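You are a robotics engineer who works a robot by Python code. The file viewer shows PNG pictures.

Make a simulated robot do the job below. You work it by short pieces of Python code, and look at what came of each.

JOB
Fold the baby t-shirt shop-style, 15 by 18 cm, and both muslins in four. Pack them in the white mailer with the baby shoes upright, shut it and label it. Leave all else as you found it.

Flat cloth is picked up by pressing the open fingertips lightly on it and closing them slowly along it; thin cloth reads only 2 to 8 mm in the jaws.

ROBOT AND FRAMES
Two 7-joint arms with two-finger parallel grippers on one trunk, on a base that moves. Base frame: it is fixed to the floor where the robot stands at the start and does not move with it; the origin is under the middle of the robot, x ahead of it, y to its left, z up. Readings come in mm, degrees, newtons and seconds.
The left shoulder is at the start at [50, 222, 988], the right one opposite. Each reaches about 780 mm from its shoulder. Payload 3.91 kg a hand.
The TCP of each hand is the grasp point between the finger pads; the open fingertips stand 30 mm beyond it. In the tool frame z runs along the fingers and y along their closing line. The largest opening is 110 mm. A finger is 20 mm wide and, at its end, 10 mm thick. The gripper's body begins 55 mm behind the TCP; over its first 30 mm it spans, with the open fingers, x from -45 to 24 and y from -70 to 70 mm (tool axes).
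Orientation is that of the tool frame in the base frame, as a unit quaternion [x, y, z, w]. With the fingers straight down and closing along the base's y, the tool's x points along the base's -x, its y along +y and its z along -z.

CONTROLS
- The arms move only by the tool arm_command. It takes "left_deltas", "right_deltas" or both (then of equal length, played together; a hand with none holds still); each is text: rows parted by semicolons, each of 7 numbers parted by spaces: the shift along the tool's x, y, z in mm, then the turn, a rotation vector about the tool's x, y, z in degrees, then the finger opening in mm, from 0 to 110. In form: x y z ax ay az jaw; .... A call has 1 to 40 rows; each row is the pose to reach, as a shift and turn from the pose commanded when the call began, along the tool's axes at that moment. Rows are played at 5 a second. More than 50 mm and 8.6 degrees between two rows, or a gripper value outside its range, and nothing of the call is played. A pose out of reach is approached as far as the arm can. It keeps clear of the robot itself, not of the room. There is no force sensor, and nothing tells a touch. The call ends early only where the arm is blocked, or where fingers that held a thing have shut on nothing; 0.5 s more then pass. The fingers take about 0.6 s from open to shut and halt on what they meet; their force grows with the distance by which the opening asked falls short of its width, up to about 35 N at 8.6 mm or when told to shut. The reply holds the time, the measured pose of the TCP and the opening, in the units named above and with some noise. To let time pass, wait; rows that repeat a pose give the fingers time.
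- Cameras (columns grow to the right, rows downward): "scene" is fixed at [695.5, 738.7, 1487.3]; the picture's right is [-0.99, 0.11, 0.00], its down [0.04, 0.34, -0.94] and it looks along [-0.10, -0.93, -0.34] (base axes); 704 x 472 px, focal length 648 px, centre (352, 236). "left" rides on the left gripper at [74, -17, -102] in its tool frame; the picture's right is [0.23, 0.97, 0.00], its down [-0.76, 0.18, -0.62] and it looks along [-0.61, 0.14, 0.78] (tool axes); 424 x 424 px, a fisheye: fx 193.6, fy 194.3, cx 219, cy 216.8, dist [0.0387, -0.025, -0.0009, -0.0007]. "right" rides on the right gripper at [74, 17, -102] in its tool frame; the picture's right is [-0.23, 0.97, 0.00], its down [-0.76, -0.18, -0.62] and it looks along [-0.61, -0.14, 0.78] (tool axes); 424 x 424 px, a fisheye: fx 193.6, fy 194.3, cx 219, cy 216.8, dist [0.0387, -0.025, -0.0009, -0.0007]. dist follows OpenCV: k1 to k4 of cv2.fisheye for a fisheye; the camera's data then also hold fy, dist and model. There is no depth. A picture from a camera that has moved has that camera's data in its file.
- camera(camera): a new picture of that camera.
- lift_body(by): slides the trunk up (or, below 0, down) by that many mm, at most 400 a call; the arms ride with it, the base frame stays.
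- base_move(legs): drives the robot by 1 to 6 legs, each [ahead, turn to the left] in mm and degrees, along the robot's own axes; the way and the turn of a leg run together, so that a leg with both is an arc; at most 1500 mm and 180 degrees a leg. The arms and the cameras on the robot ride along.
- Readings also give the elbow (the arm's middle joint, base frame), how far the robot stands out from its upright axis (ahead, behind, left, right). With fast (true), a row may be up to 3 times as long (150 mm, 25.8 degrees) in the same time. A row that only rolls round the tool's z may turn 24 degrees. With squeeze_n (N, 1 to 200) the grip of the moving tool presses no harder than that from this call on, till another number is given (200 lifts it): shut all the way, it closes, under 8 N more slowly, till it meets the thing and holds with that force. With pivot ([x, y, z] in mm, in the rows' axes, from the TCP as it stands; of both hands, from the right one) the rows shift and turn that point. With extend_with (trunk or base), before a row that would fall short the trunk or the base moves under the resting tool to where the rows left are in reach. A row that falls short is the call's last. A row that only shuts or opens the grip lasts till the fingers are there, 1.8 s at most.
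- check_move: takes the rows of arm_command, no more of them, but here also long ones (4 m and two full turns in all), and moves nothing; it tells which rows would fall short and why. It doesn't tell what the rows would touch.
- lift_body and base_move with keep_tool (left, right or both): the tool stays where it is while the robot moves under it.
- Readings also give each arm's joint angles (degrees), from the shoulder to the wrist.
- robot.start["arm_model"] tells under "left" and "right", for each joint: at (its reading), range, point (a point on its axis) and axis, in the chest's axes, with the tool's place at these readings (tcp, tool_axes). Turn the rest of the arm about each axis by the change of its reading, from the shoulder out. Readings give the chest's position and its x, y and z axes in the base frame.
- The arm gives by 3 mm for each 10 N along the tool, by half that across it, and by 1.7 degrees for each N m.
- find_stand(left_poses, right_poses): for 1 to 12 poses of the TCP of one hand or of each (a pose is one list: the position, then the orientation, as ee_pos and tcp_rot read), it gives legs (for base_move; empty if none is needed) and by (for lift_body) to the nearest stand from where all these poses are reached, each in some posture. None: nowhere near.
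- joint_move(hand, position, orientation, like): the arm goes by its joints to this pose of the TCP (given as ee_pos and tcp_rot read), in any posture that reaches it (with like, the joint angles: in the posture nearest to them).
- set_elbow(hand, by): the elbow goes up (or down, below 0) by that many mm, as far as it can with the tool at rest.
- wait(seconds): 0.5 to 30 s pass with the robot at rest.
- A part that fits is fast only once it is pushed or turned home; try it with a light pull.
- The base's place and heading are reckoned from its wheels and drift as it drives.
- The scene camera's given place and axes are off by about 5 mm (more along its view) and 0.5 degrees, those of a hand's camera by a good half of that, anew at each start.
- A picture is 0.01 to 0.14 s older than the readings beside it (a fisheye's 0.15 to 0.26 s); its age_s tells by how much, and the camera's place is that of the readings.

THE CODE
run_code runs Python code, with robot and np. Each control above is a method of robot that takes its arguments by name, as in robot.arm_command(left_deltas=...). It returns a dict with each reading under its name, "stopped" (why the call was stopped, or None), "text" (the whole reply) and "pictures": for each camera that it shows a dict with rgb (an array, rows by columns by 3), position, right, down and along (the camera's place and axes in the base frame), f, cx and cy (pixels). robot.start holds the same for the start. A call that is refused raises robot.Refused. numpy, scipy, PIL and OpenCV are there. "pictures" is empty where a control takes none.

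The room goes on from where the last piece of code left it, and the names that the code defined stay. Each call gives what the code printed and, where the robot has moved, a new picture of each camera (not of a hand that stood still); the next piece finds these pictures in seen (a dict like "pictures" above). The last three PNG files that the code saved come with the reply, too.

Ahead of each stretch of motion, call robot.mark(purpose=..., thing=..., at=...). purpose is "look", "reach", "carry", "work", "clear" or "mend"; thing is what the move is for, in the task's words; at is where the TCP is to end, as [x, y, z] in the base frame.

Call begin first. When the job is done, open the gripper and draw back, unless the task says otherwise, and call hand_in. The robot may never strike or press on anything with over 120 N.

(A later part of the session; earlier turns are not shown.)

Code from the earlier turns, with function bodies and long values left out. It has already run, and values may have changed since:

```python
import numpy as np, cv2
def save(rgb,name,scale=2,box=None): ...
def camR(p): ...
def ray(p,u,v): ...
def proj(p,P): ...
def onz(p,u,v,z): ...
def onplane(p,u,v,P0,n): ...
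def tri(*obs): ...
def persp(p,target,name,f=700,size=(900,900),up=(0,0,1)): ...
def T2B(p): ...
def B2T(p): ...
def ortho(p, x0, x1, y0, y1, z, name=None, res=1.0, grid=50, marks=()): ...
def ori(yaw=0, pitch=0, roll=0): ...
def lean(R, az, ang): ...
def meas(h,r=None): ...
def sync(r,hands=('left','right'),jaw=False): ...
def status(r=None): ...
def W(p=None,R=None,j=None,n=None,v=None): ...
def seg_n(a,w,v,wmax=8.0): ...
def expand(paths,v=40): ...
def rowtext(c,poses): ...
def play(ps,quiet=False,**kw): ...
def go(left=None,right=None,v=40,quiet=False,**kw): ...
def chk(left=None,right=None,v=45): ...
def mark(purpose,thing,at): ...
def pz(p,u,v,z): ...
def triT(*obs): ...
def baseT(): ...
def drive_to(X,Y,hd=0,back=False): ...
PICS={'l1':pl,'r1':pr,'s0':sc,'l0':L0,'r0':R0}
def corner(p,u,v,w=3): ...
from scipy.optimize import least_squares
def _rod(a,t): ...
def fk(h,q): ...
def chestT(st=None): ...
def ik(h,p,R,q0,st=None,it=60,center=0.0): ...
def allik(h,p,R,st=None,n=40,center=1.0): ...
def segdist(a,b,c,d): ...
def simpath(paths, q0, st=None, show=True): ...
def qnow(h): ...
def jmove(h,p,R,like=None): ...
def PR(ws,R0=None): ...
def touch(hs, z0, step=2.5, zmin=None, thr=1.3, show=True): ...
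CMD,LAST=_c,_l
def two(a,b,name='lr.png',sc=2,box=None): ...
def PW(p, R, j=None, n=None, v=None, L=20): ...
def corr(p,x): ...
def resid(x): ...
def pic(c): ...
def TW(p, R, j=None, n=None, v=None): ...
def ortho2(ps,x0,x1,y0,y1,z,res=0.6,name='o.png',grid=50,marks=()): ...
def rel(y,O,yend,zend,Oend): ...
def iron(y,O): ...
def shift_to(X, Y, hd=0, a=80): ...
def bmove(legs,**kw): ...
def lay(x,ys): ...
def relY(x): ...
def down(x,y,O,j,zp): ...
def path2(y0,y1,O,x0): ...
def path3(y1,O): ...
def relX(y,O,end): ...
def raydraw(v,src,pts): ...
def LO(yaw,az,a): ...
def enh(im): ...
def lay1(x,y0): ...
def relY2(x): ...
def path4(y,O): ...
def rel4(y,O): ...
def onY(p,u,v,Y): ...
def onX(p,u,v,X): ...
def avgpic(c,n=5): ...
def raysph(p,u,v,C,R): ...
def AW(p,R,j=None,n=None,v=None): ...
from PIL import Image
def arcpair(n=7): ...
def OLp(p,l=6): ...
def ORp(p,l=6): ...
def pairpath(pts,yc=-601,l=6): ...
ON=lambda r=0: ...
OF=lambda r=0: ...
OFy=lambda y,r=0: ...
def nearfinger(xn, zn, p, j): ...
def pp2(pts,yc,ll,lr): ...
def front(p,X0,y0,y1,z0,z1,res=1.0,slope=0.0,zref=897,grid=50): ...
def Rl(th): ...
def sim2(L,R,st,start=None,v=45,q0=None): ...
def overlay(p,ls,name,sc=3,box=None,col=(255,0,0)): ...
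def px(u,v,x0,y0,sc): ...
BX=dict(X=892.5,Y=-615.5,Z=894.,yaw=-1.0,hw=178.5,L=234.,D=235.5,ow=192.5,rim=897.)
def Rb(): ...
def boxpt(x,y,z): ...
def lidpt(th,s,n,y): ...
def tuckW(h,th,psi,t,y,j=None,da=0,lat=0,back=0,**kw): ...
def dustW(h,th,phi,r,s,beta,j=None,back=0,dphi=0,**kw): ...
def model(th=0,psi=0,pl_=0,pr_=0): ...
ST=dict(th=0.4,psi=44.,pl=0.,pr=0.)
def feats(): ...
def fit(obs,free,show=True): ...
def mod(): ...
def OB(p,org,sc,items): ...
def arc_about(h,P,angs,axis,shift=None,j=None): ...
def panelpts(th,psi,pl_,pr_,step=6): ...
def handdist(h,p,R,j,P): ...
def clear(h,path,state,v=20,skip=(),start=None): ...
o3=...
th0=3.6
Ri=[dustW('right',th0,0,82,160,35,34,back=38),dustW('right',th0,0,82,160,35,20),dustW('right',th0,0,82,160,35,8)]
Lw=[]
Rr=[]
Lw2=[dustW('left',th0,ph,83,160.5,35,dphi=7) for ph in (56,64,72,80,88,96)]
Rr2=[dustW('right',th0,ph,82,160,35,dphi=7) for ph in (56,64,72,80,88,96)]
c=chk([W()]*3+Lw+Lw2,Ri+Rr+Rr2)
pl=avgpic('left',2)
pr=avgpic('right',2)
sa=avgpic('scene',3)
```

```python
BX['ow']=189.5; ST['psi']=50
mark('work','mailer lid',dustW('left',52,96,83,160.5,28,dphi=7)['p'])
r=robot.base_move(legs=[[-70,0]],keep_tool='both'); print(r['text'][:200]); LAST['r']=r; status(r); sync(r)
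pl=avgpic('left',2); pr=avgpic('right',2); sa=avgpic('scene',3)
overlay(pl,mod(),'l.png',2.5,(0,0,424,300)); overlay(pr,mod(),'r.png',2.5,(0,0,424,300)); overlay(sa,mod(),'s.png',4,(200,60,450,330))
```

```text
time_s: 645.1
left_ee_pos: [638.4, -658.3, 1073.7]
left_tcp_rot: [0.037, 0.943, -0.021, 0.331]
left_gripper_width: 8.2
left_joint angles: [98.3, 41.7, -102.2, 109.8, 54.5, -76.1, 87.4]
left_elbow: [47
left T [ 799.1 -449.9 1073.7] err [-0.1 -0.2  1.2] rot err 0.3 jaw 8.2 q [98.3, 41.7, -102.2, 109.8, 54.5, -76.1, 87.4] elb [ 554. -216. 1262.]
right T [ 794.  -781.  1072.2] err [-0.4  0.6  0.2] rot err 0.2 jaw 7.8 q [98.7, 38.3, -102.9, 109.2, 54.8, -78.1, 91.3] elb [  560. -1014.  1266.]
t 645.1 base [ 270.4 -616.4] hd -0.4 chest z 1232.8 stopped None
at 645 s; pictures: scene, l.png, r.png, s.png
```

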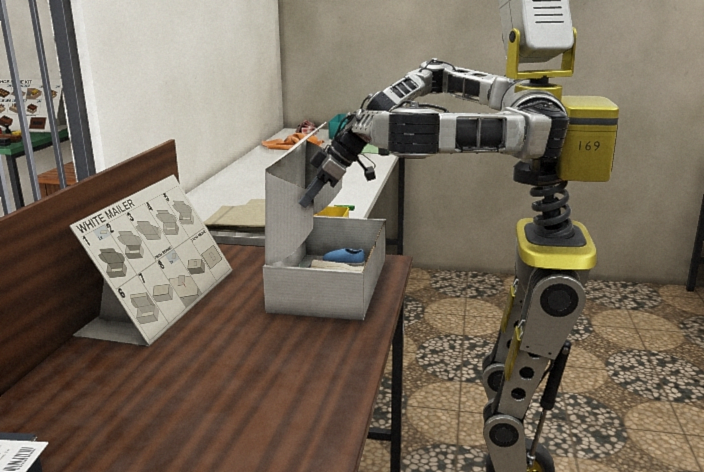

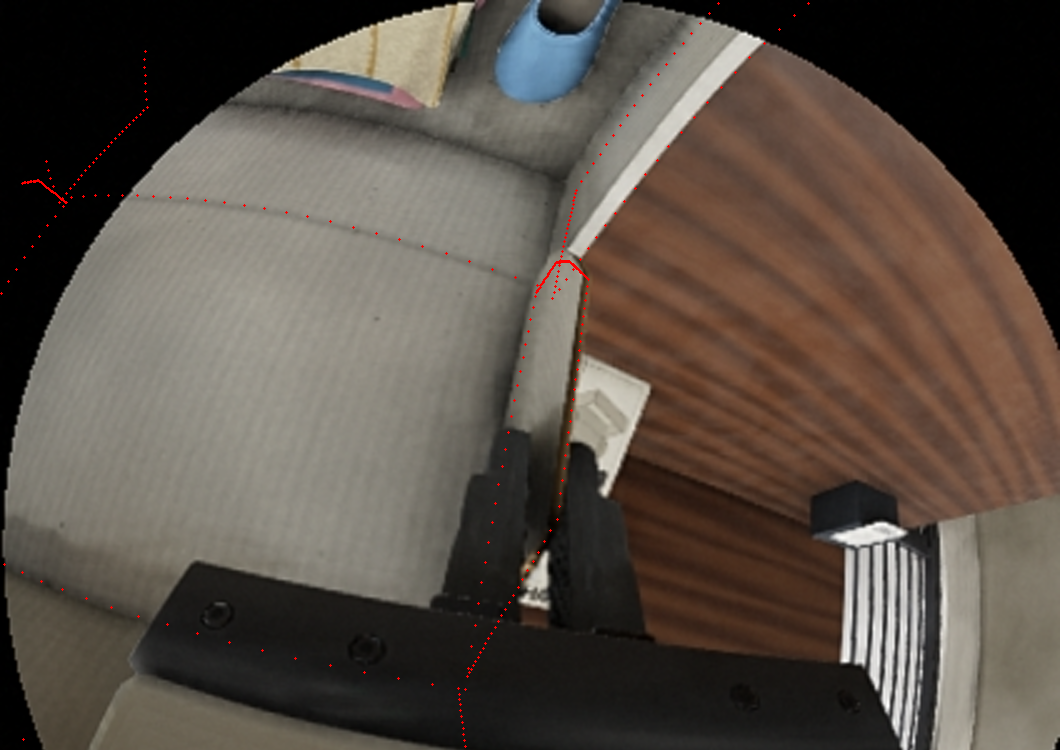

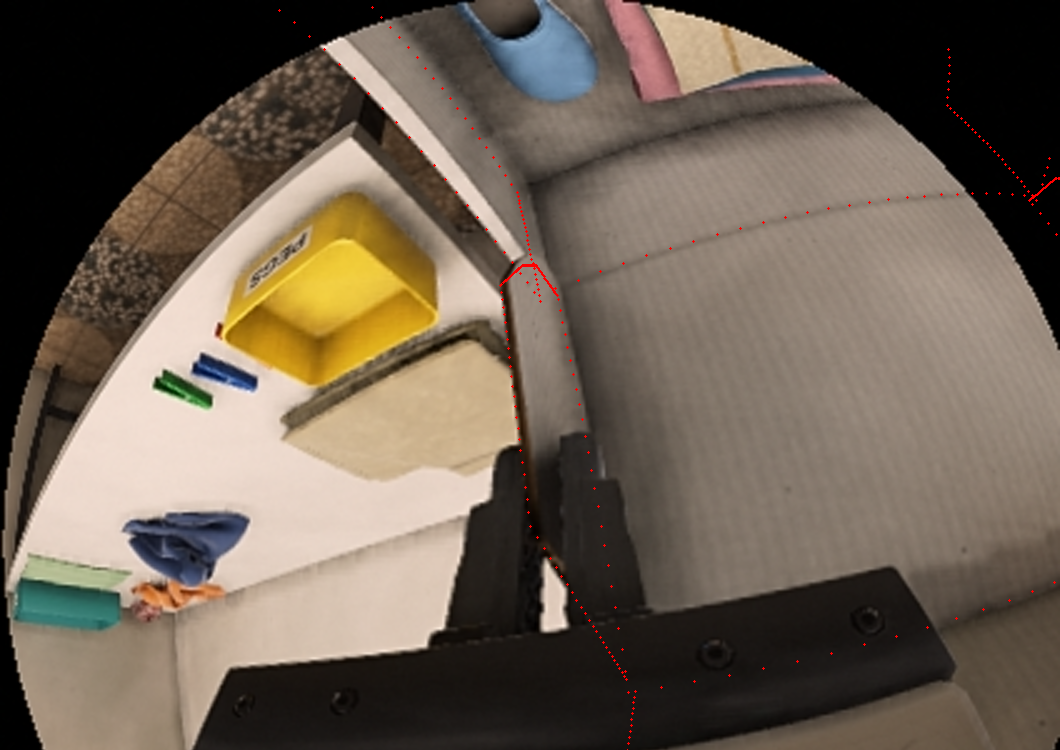

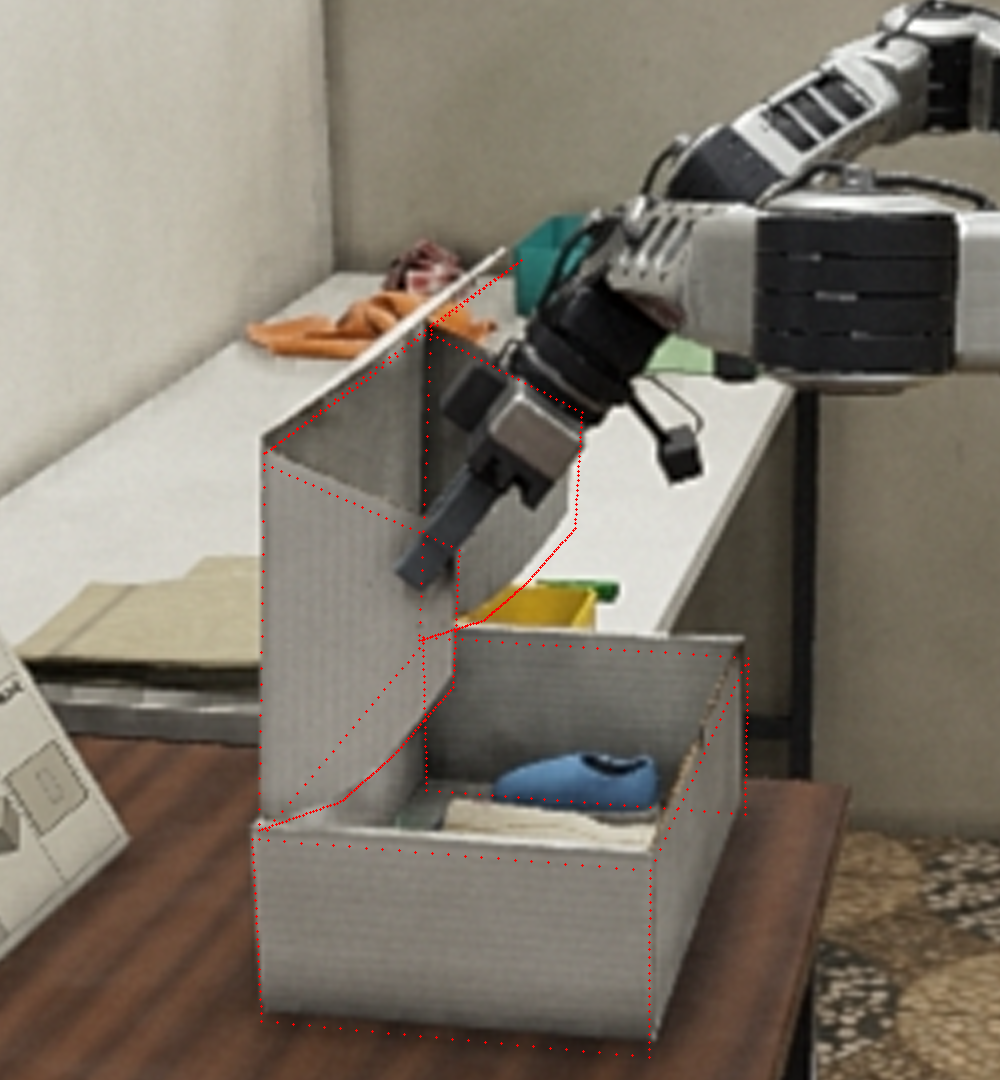

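```python
H=boxpt(0,0,BX['Z']); ax=Rb().apply([0,-1,0])
A1=[5,10,15,20,25,30]
L1=arc_about('left',H,A1+[35,40,45,50],ax); R1=arc_about('right',H,A1+[35,40,45,50],ax)
clear('left',L1[-1:],(53,50,96,96),v=500,skip=[('dl','fing')],start=(L1[-1]['p'],L1[-1]['R'],8))
c=chk(L1,R1)
if 'every row' in c['text']:
    try: go(L1[:6],R1[:6],v=40)
    except RuntimeError: pass
    pl=avgpic('left',2); pr=avgpic('right',2); sa=avgpic('scene',3); ST.update(th=33)
    overlay(pl,mod(),'l.png',2.5,(0,0,424,300)); overlay(pr,mod(),'r.png',2.5,(0,0,424,300)); overlay(sa,mod(),'s.png',4,(200,60,450,330))
```

```text
left 1 rows; [((np.float64(12.1), 0), ('box', 'fing')), ((np.float64(25.0), 0), ('box', 'body')), ((np.float64(33.4), 0), ('tuck', 'body')), ((np.float64(47.7), 0), ('dl', 'body')), ((np.float64(54.7), 0), ('box', 'cam')), ((np.float64(66.8), 0), ('tuck', 'wrist'))]
check(10 rows): every row is in reach
left T [ 723.7 -448.3  993.5] err [-0.4  0.3 -0.7] rot err 0.3 jaw 7.8 q [78.9, 44.0, -118.1, 127.9, -6.7, -90.0, 121.0] elb [ 542. -206. 1180.]
right T [ 719.8 -779.9  993. ] err [ 0.1 -0.1 -0.3] rot err 0.3 jaw 7.7 q [81.4, 38.0, -120.4, 126.8, -2.4, -94.5, 125.0] elb [  558. -1013.  1186.]
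t 646.8 base [ 270.4 -616.4] hd -0.4 chest z 1233.2 stopped None
at 647 s; pictures: scene, right, left, l.png, r.png, s.png
```

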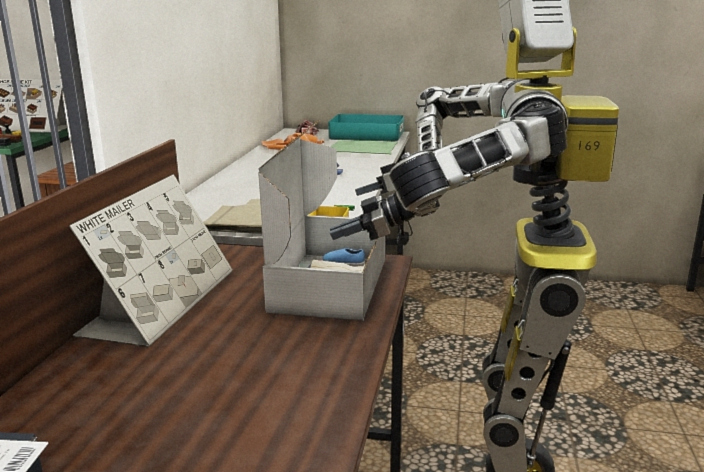

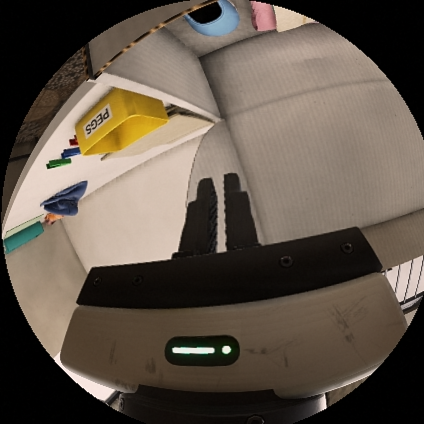

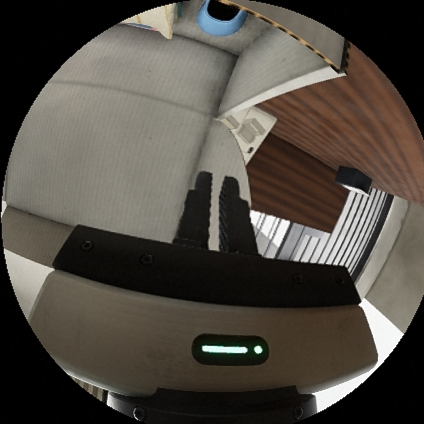

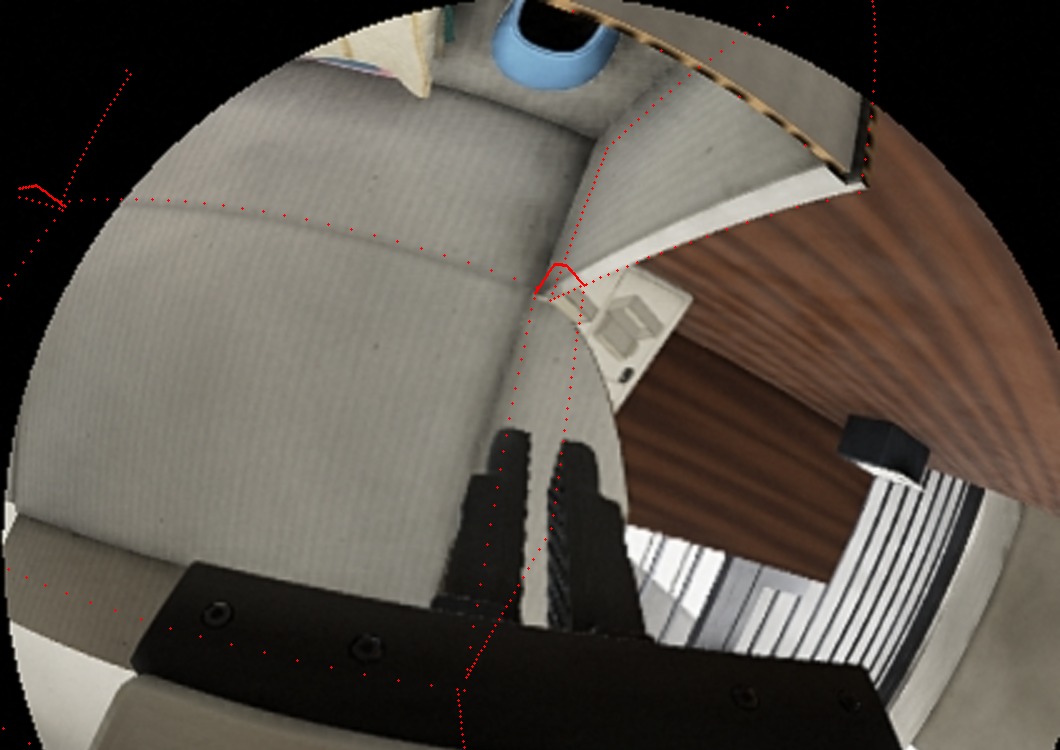

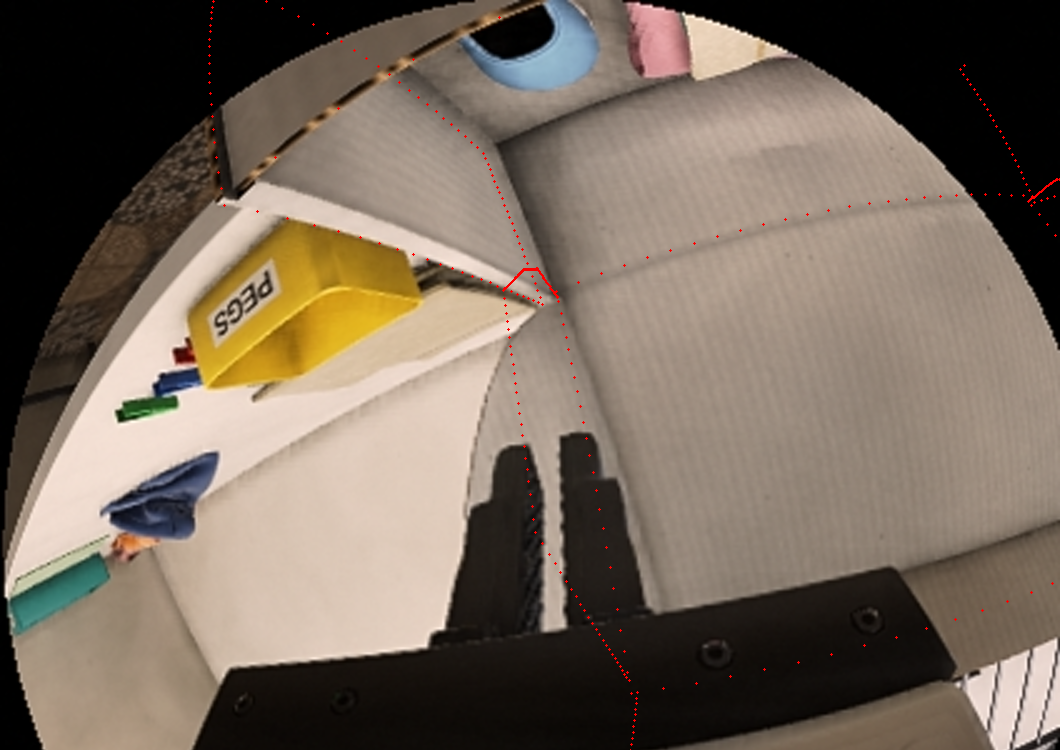

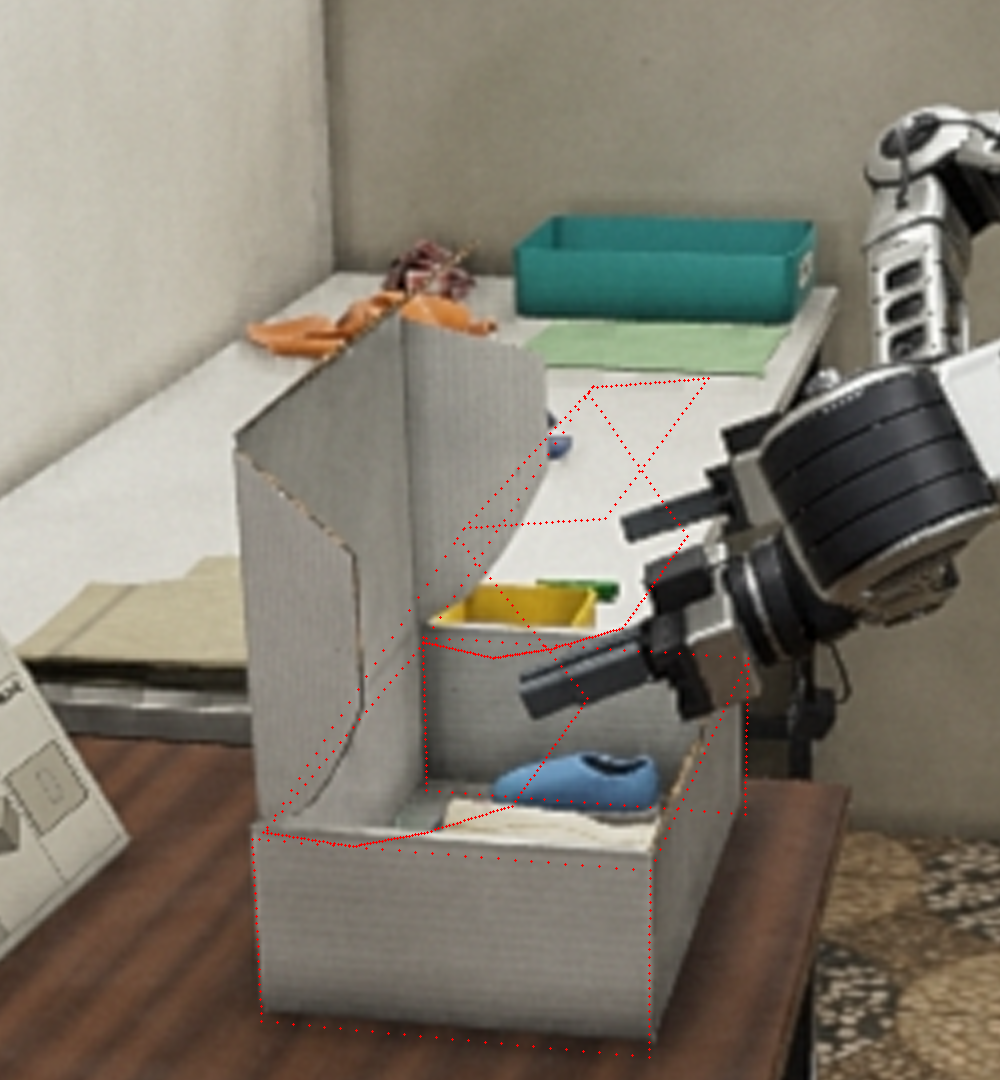

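```python
pl=avgpic('left',8); pr=avgpic('right',8); PICS['l49']=pl; PICS['r49']=pr
a=persp(pl,T2B(boxpt(-25,180,905)),None,f=1500,size=(700,600)); b=persp(pr,T2B(boxpt(-25,-180,905)),None,f=1500,size=(700,600))
Image.fromarray(np.hstack([a['rgb'],b['rgb']])).save('a.png')
sa=avgpic('scene',8); save(sa['rgb'],'s.png',7,box=(240,120,400,300))
a=persp(pl,T2B(boxpt(-25,140,990)),None,f=400,size=(700,700)); b=persp(pr,T2B(boxpt(-25,-140,990)),None,f=400,size=(700,700))
Image.fromarray(np.hstack([a['rgb'],b['rgb']])).save('b.png')
```

```text
at 647 s; pictures: a.png, s.png, b.png
```

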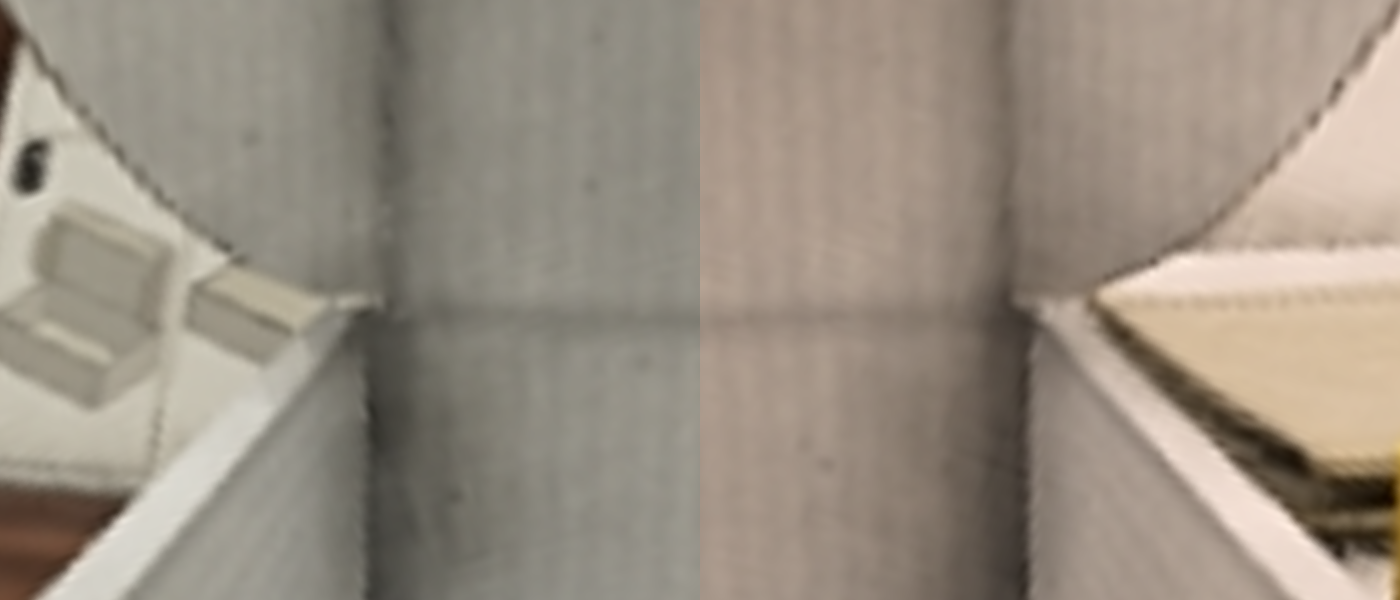

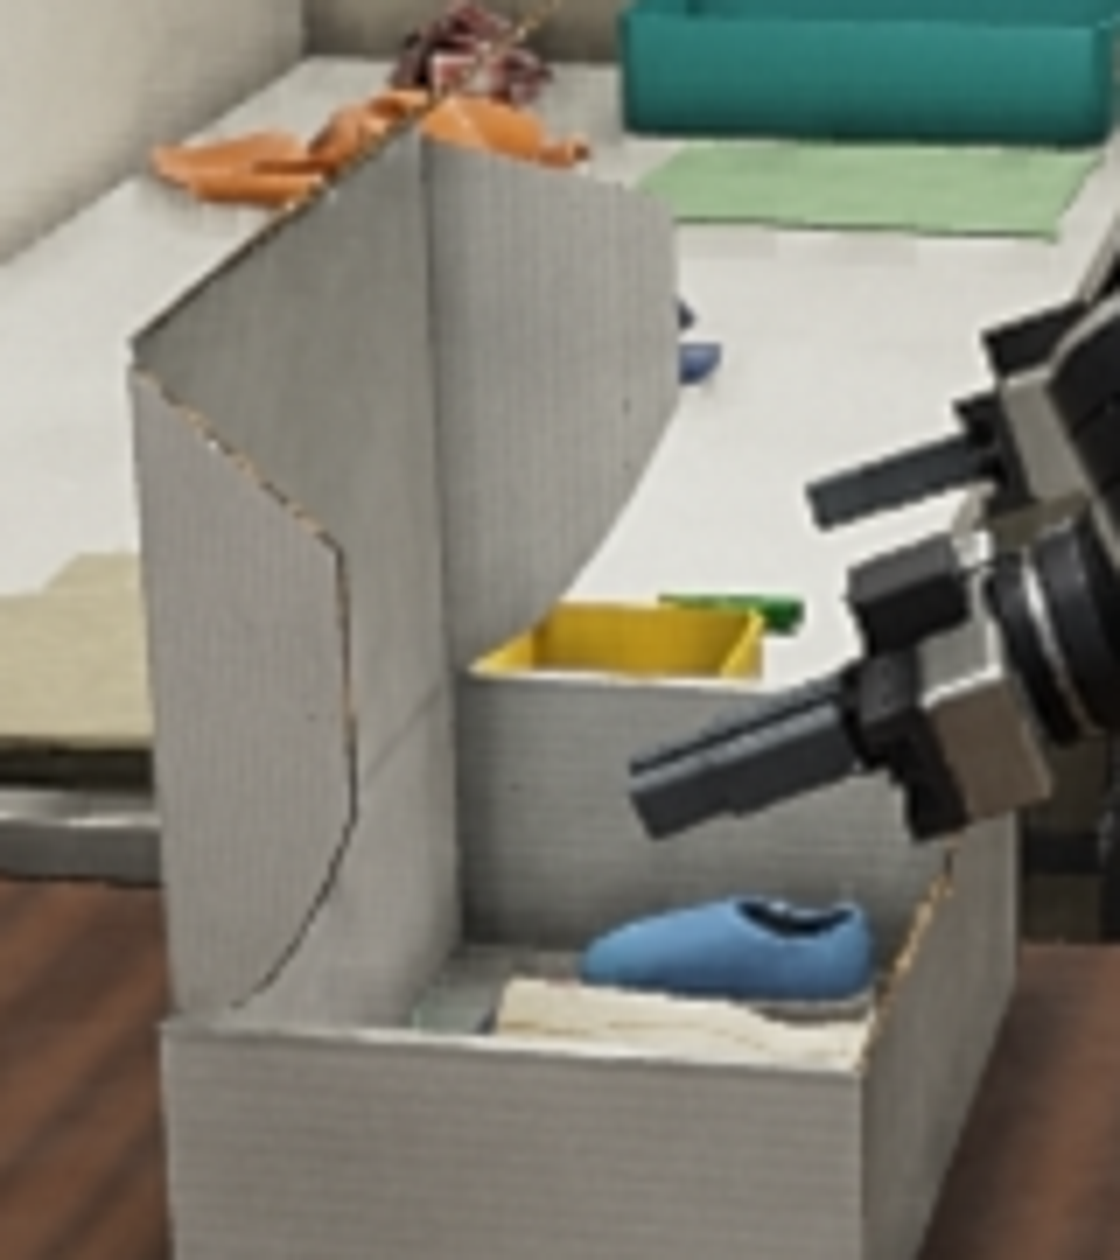

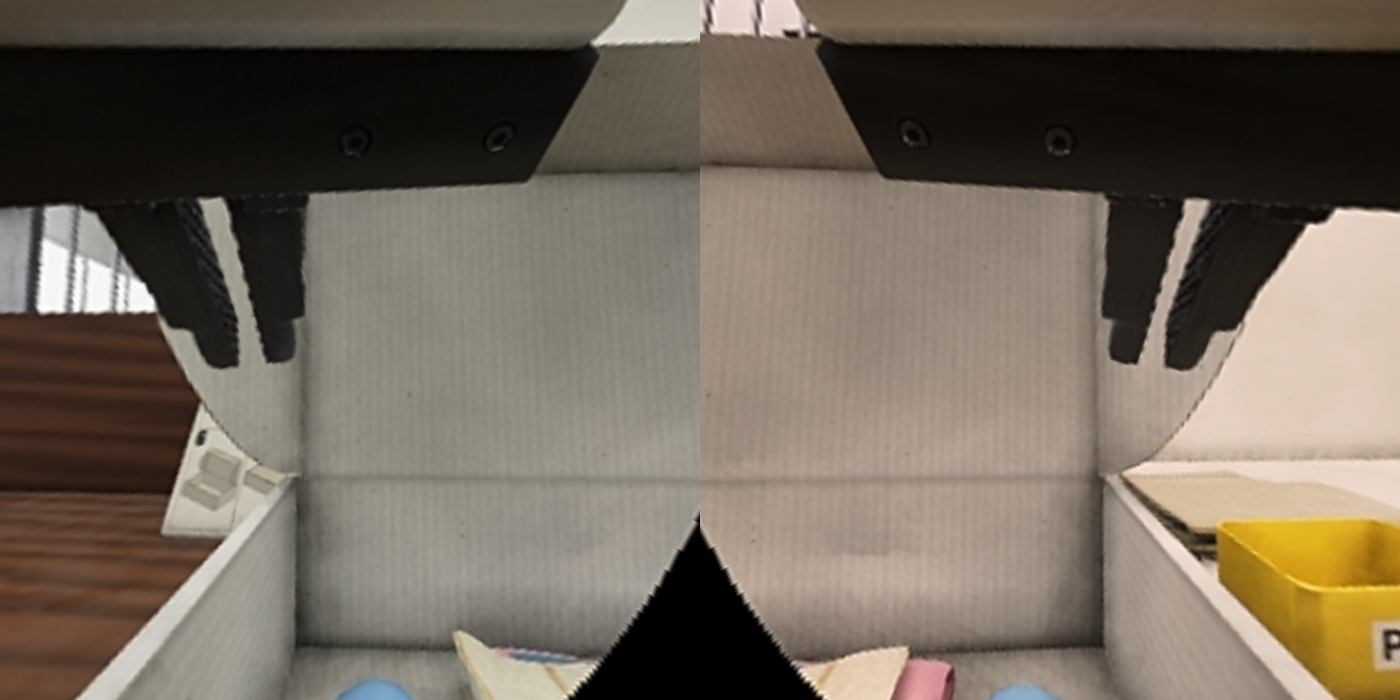

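```python
def shifted(p,d):
    q=dict(p); q['position']=list(np.array(p['position'],float)+T2B(d)); return q
# scene camera offset from the box corners
so=[('bbl',None),]
S0=[('tfl',*px(652,853,200,60,4)),('bfl',*px(655,1038,200,60,4)),('bbl',*px(263,1010,200,60,4)),('tbl',*px(253,824,200,60,4)),('tfr',*px(744,637,200,60,4))]
F=feats()
def rs(x):
    q=shifted(sa,np.array(x)); return np.r_[np.concatenate([proj(q,T2B(F[n]))-[u,v] for n,u,v in S0]),0.05*np.array(x)]
s=least_squares(rs,[0,0,0]); SOFF=s.x; print(SOFF.round(1),rs(s.x).round(1))
sc_=shifted(sa,SOFF)
ST.update(th=-1,psi=48,pl=50,pr=50)
o=OB(sc_,(240,120),7,[('notchl',133,365),('dcl',340,545),('dll',355,815),('notchr',427,135),('dcr',672,200),('dlr',678,395),('tip',432,95)])
o+=OB(pl,(0,0),2.5,[('fold',30,520),('fold',180,567),('tip',20,627),('tip',125,670),('sidel',497,400),('doutl',627,500)])
o+=OB(pr,(0,0),2.5,[('fold',1040,527),('fold',910,565),('tip',1040,655),('tip',965,675),('sider',612,430),('doutr',468,500)])
fit(o,['th','psi','pl','pr'])
overlay(pl,mod(),'l.png',2.5,(0,0,424,300)); overlay(pr,mod(),'r.png',2.5,(0,0,424,300)); overlay(sc_,mod(),'s.png',5,(230,110,420,330))
```

```text
[-0.5  4.8 -8.6] [ 0.2  0.1 -0.8  0.5 -0.8 -1.5  0.  -0.5  1.6  1.7 -0.   0.2 -0.4]
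{'th': 0.5, 'psi': 43.8, 'pl': 57.2, 'pr': 59.6} rms px 1.02 max 3.4
at 647 s; pictures: l.png, r.png, s.png
```

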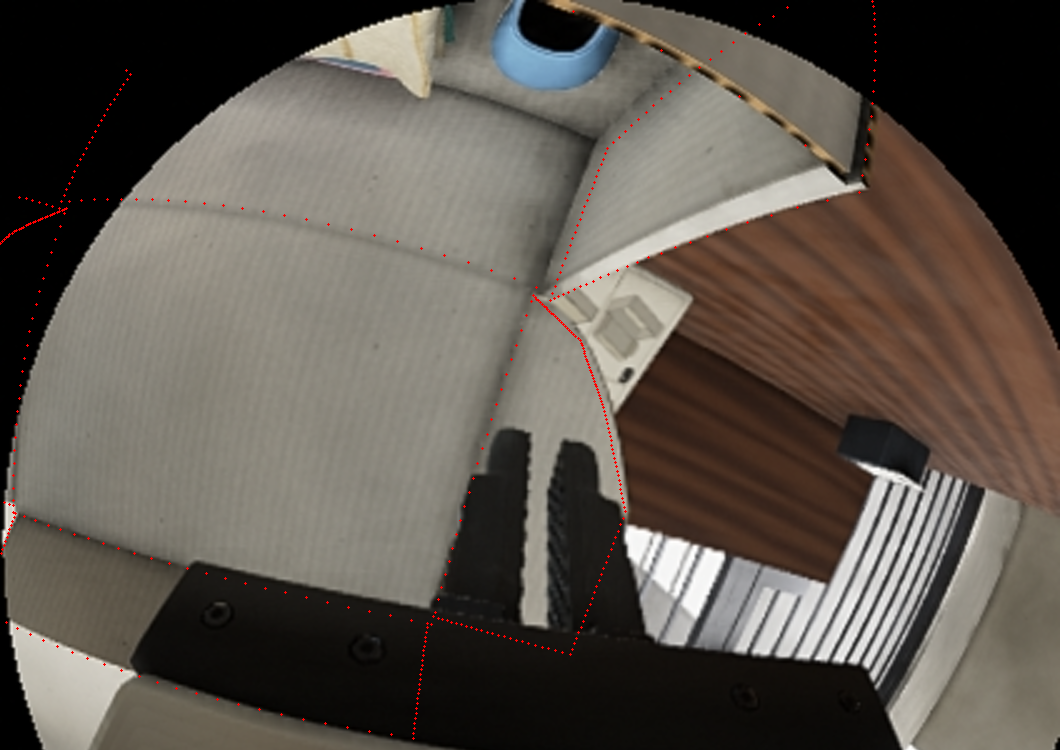

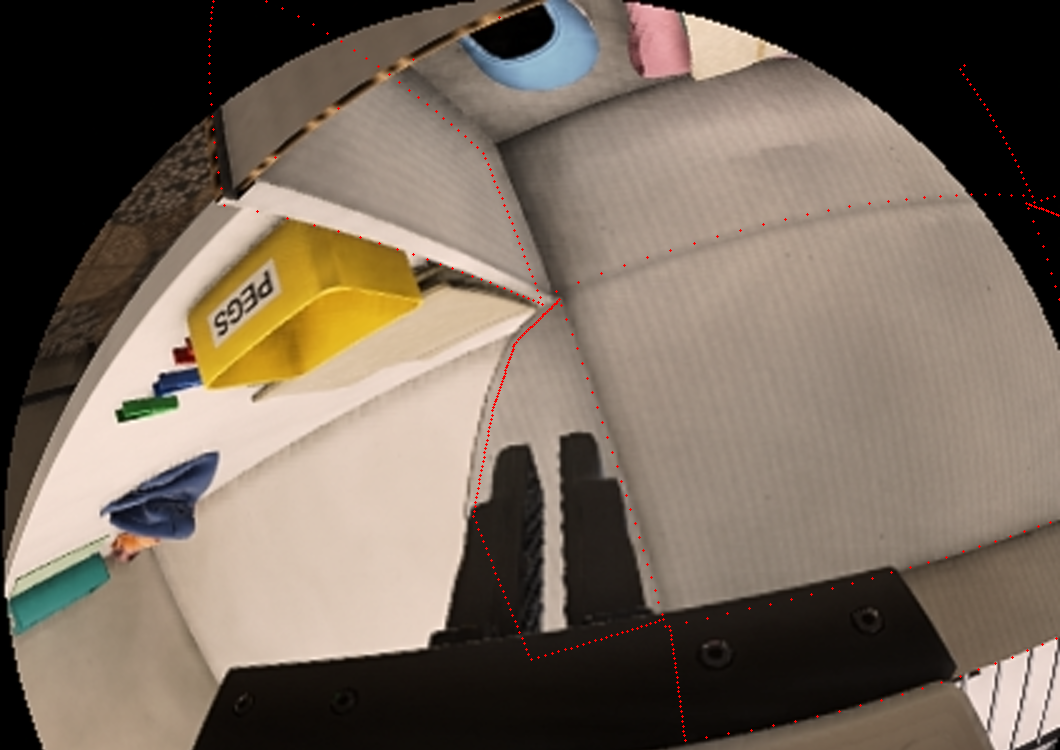

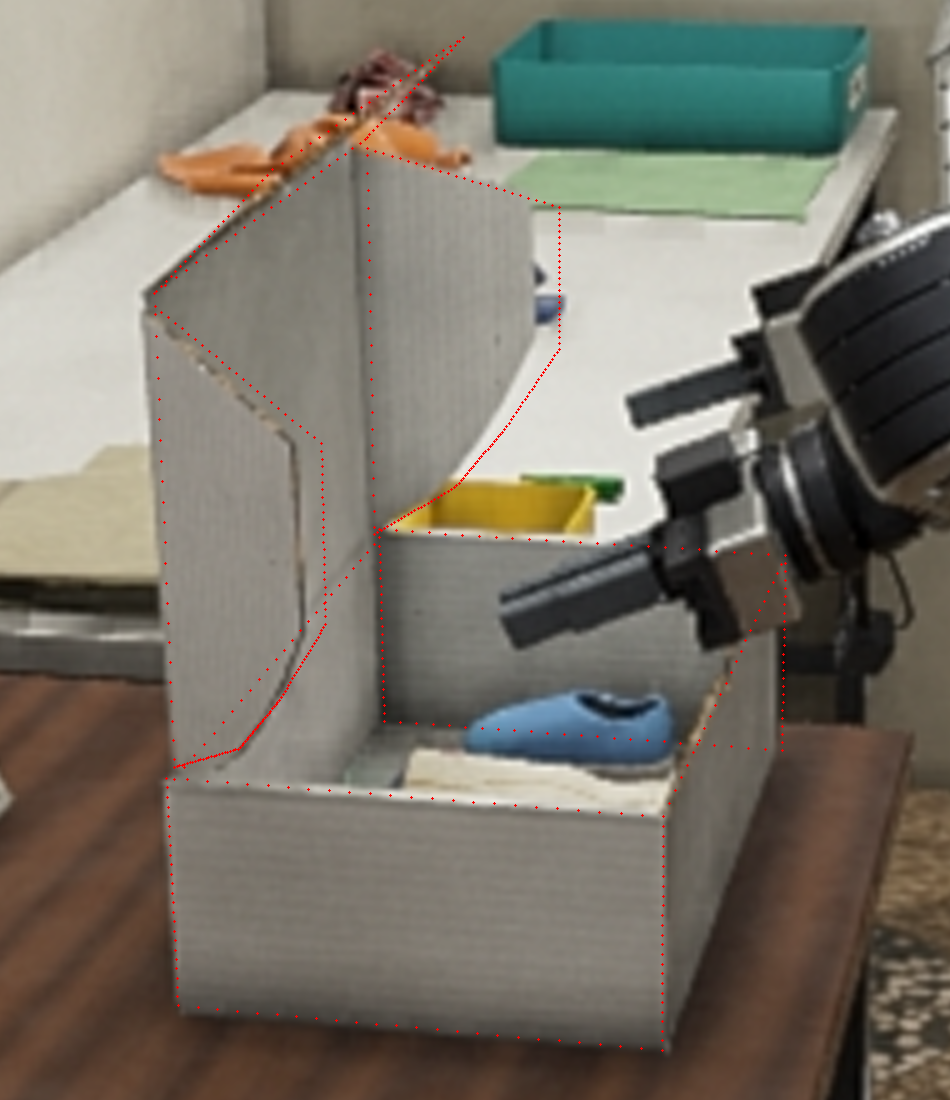

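```python
ST.update(th=-0.4,psi=45,pl=53,pr=54); th0=ST['th']; rG,sG=72,152
def mir(h): return 1 if h=='left' else -1
P={}
for h in ('left','right'):
    ph=ST['p'+h[0]]
    pre=dustW(h,th0,ph,rG,sG,35,60,back=72)
    mid=dustW(h,th0,ph+14,150,185,48,50,dphi=6)
    P[h]=[mid,pre]
    clear(h,P[h],(th0,45,53,54),v=10)
    clear(h,[dustW(h,th0,95,rG,sG,35,3)],(th0,45,95,95),v=500,skip=[('d'+h[0],'fing')],start=CMD[h]) if False else None
    w=dustW(h,th0,95,rG,sG,35,3); clear(h,[w],(th0,45,95,95),skip=[('d'+h[0],'fing')],start=(w['p'],w['R'],3))
    w=dustW(h,53,95,rG,sG,35,3); clear(h,[w],(53,45,95,95),skip=[('d'+h[0],'fing')],start=(w['p'],w['R'],3))
full={h:P[h]+[dustW(h,th0,ST['p'+h[0]],rG,sG,35,30)]+[dustW(h,th0,p,rG,sG,35) for p in (75,95)]+[dustW(h,t,95,rG,sG,35) for t in (15,30,42,53)]+[dustW(h,53,90,rG,sG,35,back=70)] for h in P}
c=chk(full['left'],full['right'],v=50)
```

```text
left 21 rows; [((np.float64(24.8), 16), ('dl', 'fing')), ((np.float64(79.5), 0), ('box', 'cam')), ((np.float64(80.2), 0), ('box', 'fing')), ((np.float64(83.3), 20), ('tuck', 'body')), ((np.float64(92.9), 20), ('tuck', 'fing')), ((np.float64(99.6), 0), ('box', 'body'))]
left 1 rows; [((np.float64(33.1), 0), ('dl', 'body')), ((np.float64(41.9), 0), ('tuck', 'body')), ((np.float64(56.2), 0), ('tuck', 'wrist')), ((np.float64(62.6), 0), ('lid', 'fing')), ((np.float64(64.7), 0), ('dl', 'cam')), ((np.float64(78.7), 0), ('lid', 'body'))]
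left 1 rows; [((np.float64(16.8), 0), ('box', 'body')), ((np.float64(18.6), 0), ('box', 'fing')), ((np.float64(33.1), 0), ('dl', 'body')), ((np.float64(41.9), 0), ('tuck', 'body')), ((np.float64(44.3), 0), ('box', 'cam')), ((np.float64(56.2), 0), ('tuck', 'wrist'))]
right 21 rows; [((np.float64(24.8), 16), ('dr', 'fing')), ((np.float64(78.0), 0), ('box', 'cam')), ((np.float64(79.3), 0), ('box', 'fing')), ((np.float64(82.7), 20), ('tuck', 'body')), ((np.float64(92.4), 20), ('tuck', 'fing')), ((np.float64(98.6), 0), ('box', 'body'))]
right 1 rows; [((np.float64(33.1), 0), ('dr', 'body')), ((np.float64(41.9), 0), ('tuck', 'body')), ((np.float64(56.2), 0), ('tuck', 'wrist')), ((np.float64(62.6), 0), ('lid', 'fing')), ((np.float64(64.7), 0), ('dr', 'cam')), ((np.float64(78.6), 0), ('lid', 'body'))]
right 1 rows; [((np.float64(16.8), 0), ('box', 'body')), ((np.float64(18.6), 0), ('box', 'fing')), ((np.float64(33.1), 0), ('dr', 'body')), ((np.float64(41.9), 0), ('tuck', 'body')), ((np.float64(44.3), 0), ('box', 'cam')), ((np.float64(56.2), 0), ('tuck', 'wrist'))]
check(26 rows): every row is in reach
at 647 s; pictures: scene
```

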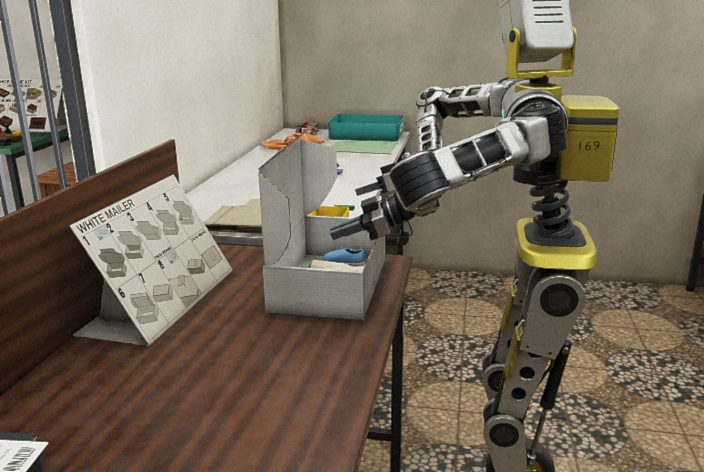

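```python
mark('mend','dust flaps',dustW('left',th0,53,rG,sG,35)['p'])
go(P['left'],P['right'],v=45)
pl=avgpic('left',3); pr=avgpic('right',3)
overlay(pl,mod(),'l.png',4,(110,30,330,270)); overlay(pr,mod(),'r.png',4,(110,30,330,270))
```

```text
left T [ 808.9 -359.  1129.8] err [-0.  -0.3 -0.5] rot err 0.2 jaw 59.8 q [116.9, 59.9, -116.0, 96.1, 106.8, -52.0, -6.3] elb [ 473. -151. 1300.]
right T [ 798.8 -870.7 1129.8] err [ 0.2  0.2 -0.5] rot err 0.3 jaw 59.7 q [119.9, 58.7, -119.4, 100.2, 103.6, -49.5, 1.8] elb [  468. -1089.  1309.]
t 649.1 base [ 270.4 -616.4] hd -0.4 chest z 1233.3 stopped None
at 649 s; pictures: scene, right, left, l.png, r.png
```

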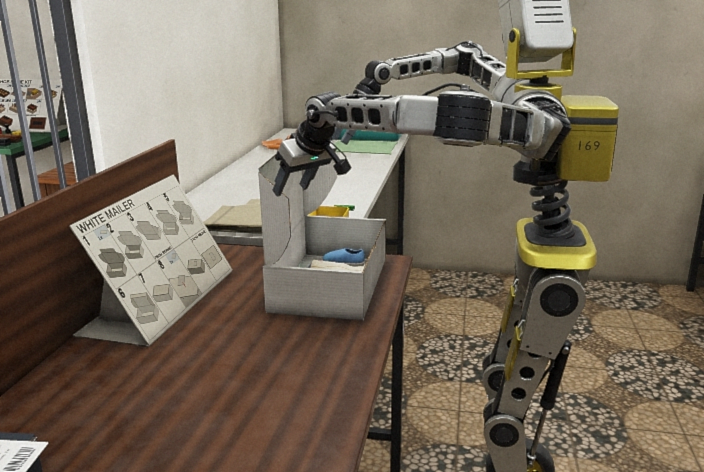

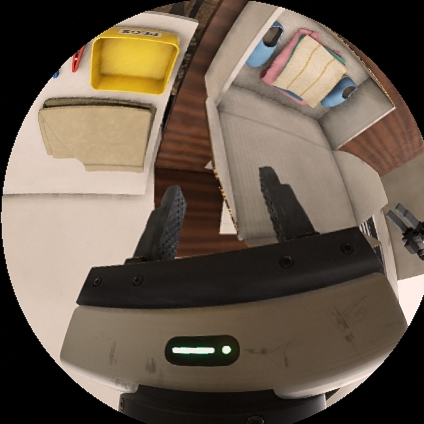

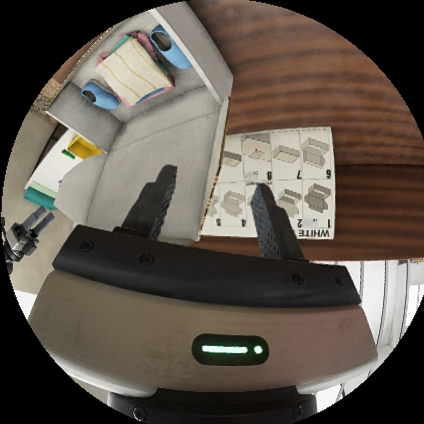

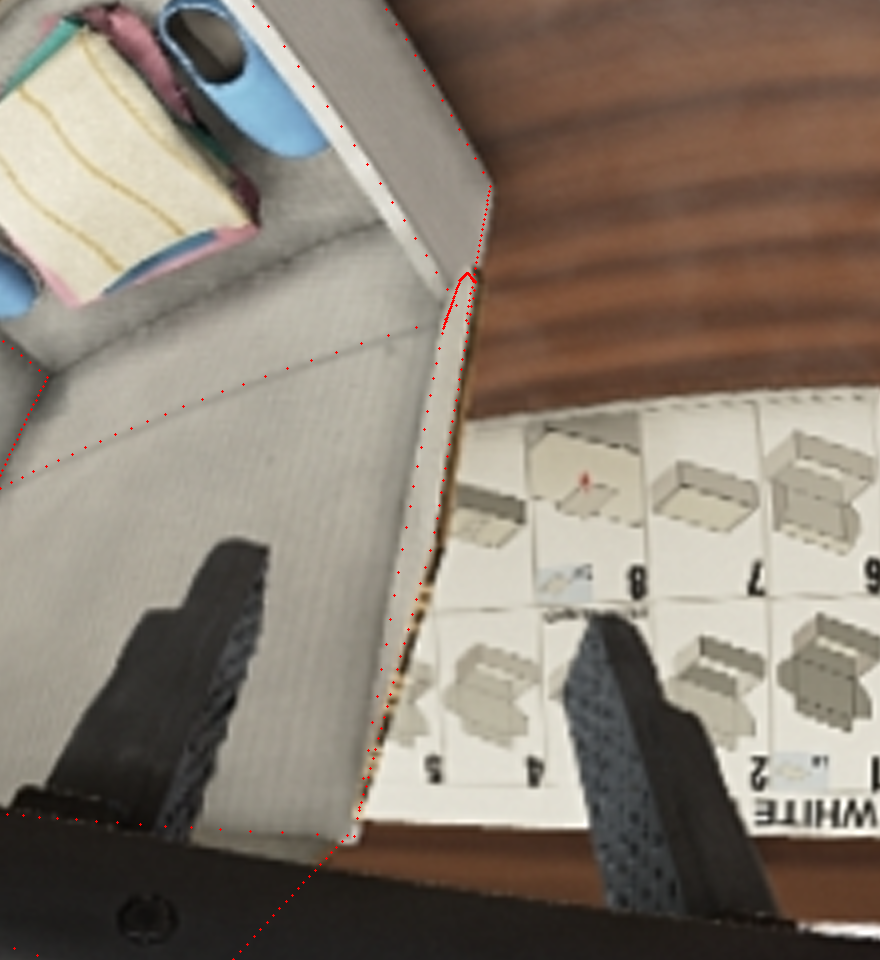

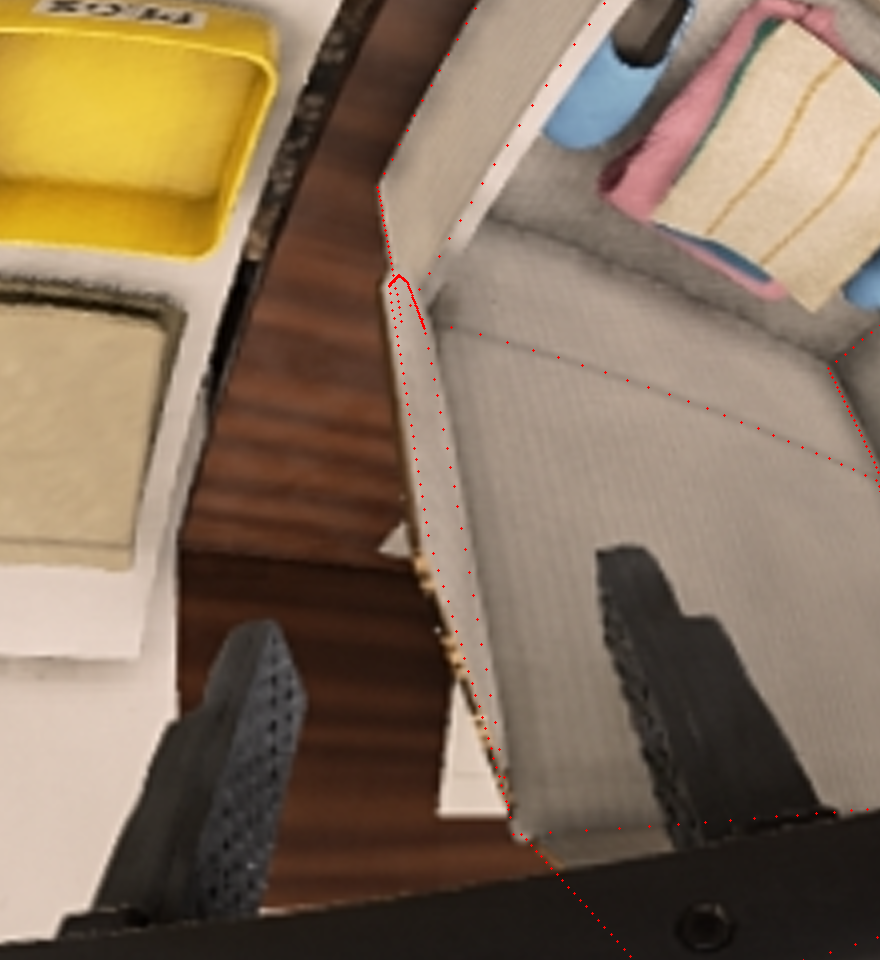

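```python
L=[dustW('left',th0,52.7,rG,sG,35,38,back=34),dustW('left',th0,52.7,rG,sG,35,16)]
R=[dustW('right',th0,52.7,rG,sG,35,38,back=34),dustW('right',th0,52.7,rG,sG,35,16)]
go(L,R,v=25,quiet=True)
go([W(j=0.6,n=2)],[W(j=0.6,n=2)],squeeze_n=14)
pl=avgpic('left',2); pr=avgpic('right',2)
overlay(pl,mod(),'l.png',4,(110,30,330,270)); overlay(pr,mod(),'r.png',4,(110,30,330,270))
```

```text
left T [ 841.2 -384.  1070.9] err [-0.1 -0.2 -0.2] rot err 0.2 jaw 2.6 q [108.4, 52.0, -117.8, 89.4, 106.0, -42.7, -6.9] elb [ 512. -176. 1286.]
right T [ 832.8 -848.2 1071.1] err [-0.4  0.6  0. ] rot err 0.2 jaw 2.7 q [110.9, 50.6, -121.0, 92.4, 103.5, -40.5, -0.2] elb [  509. -1063.  1296.]
t 651.4 base [ 270.4 -616.4] hd -0.4 chest z 1233.0 stopped None
at 651 s; pictures: scene, right, left, l.png, r.png
```

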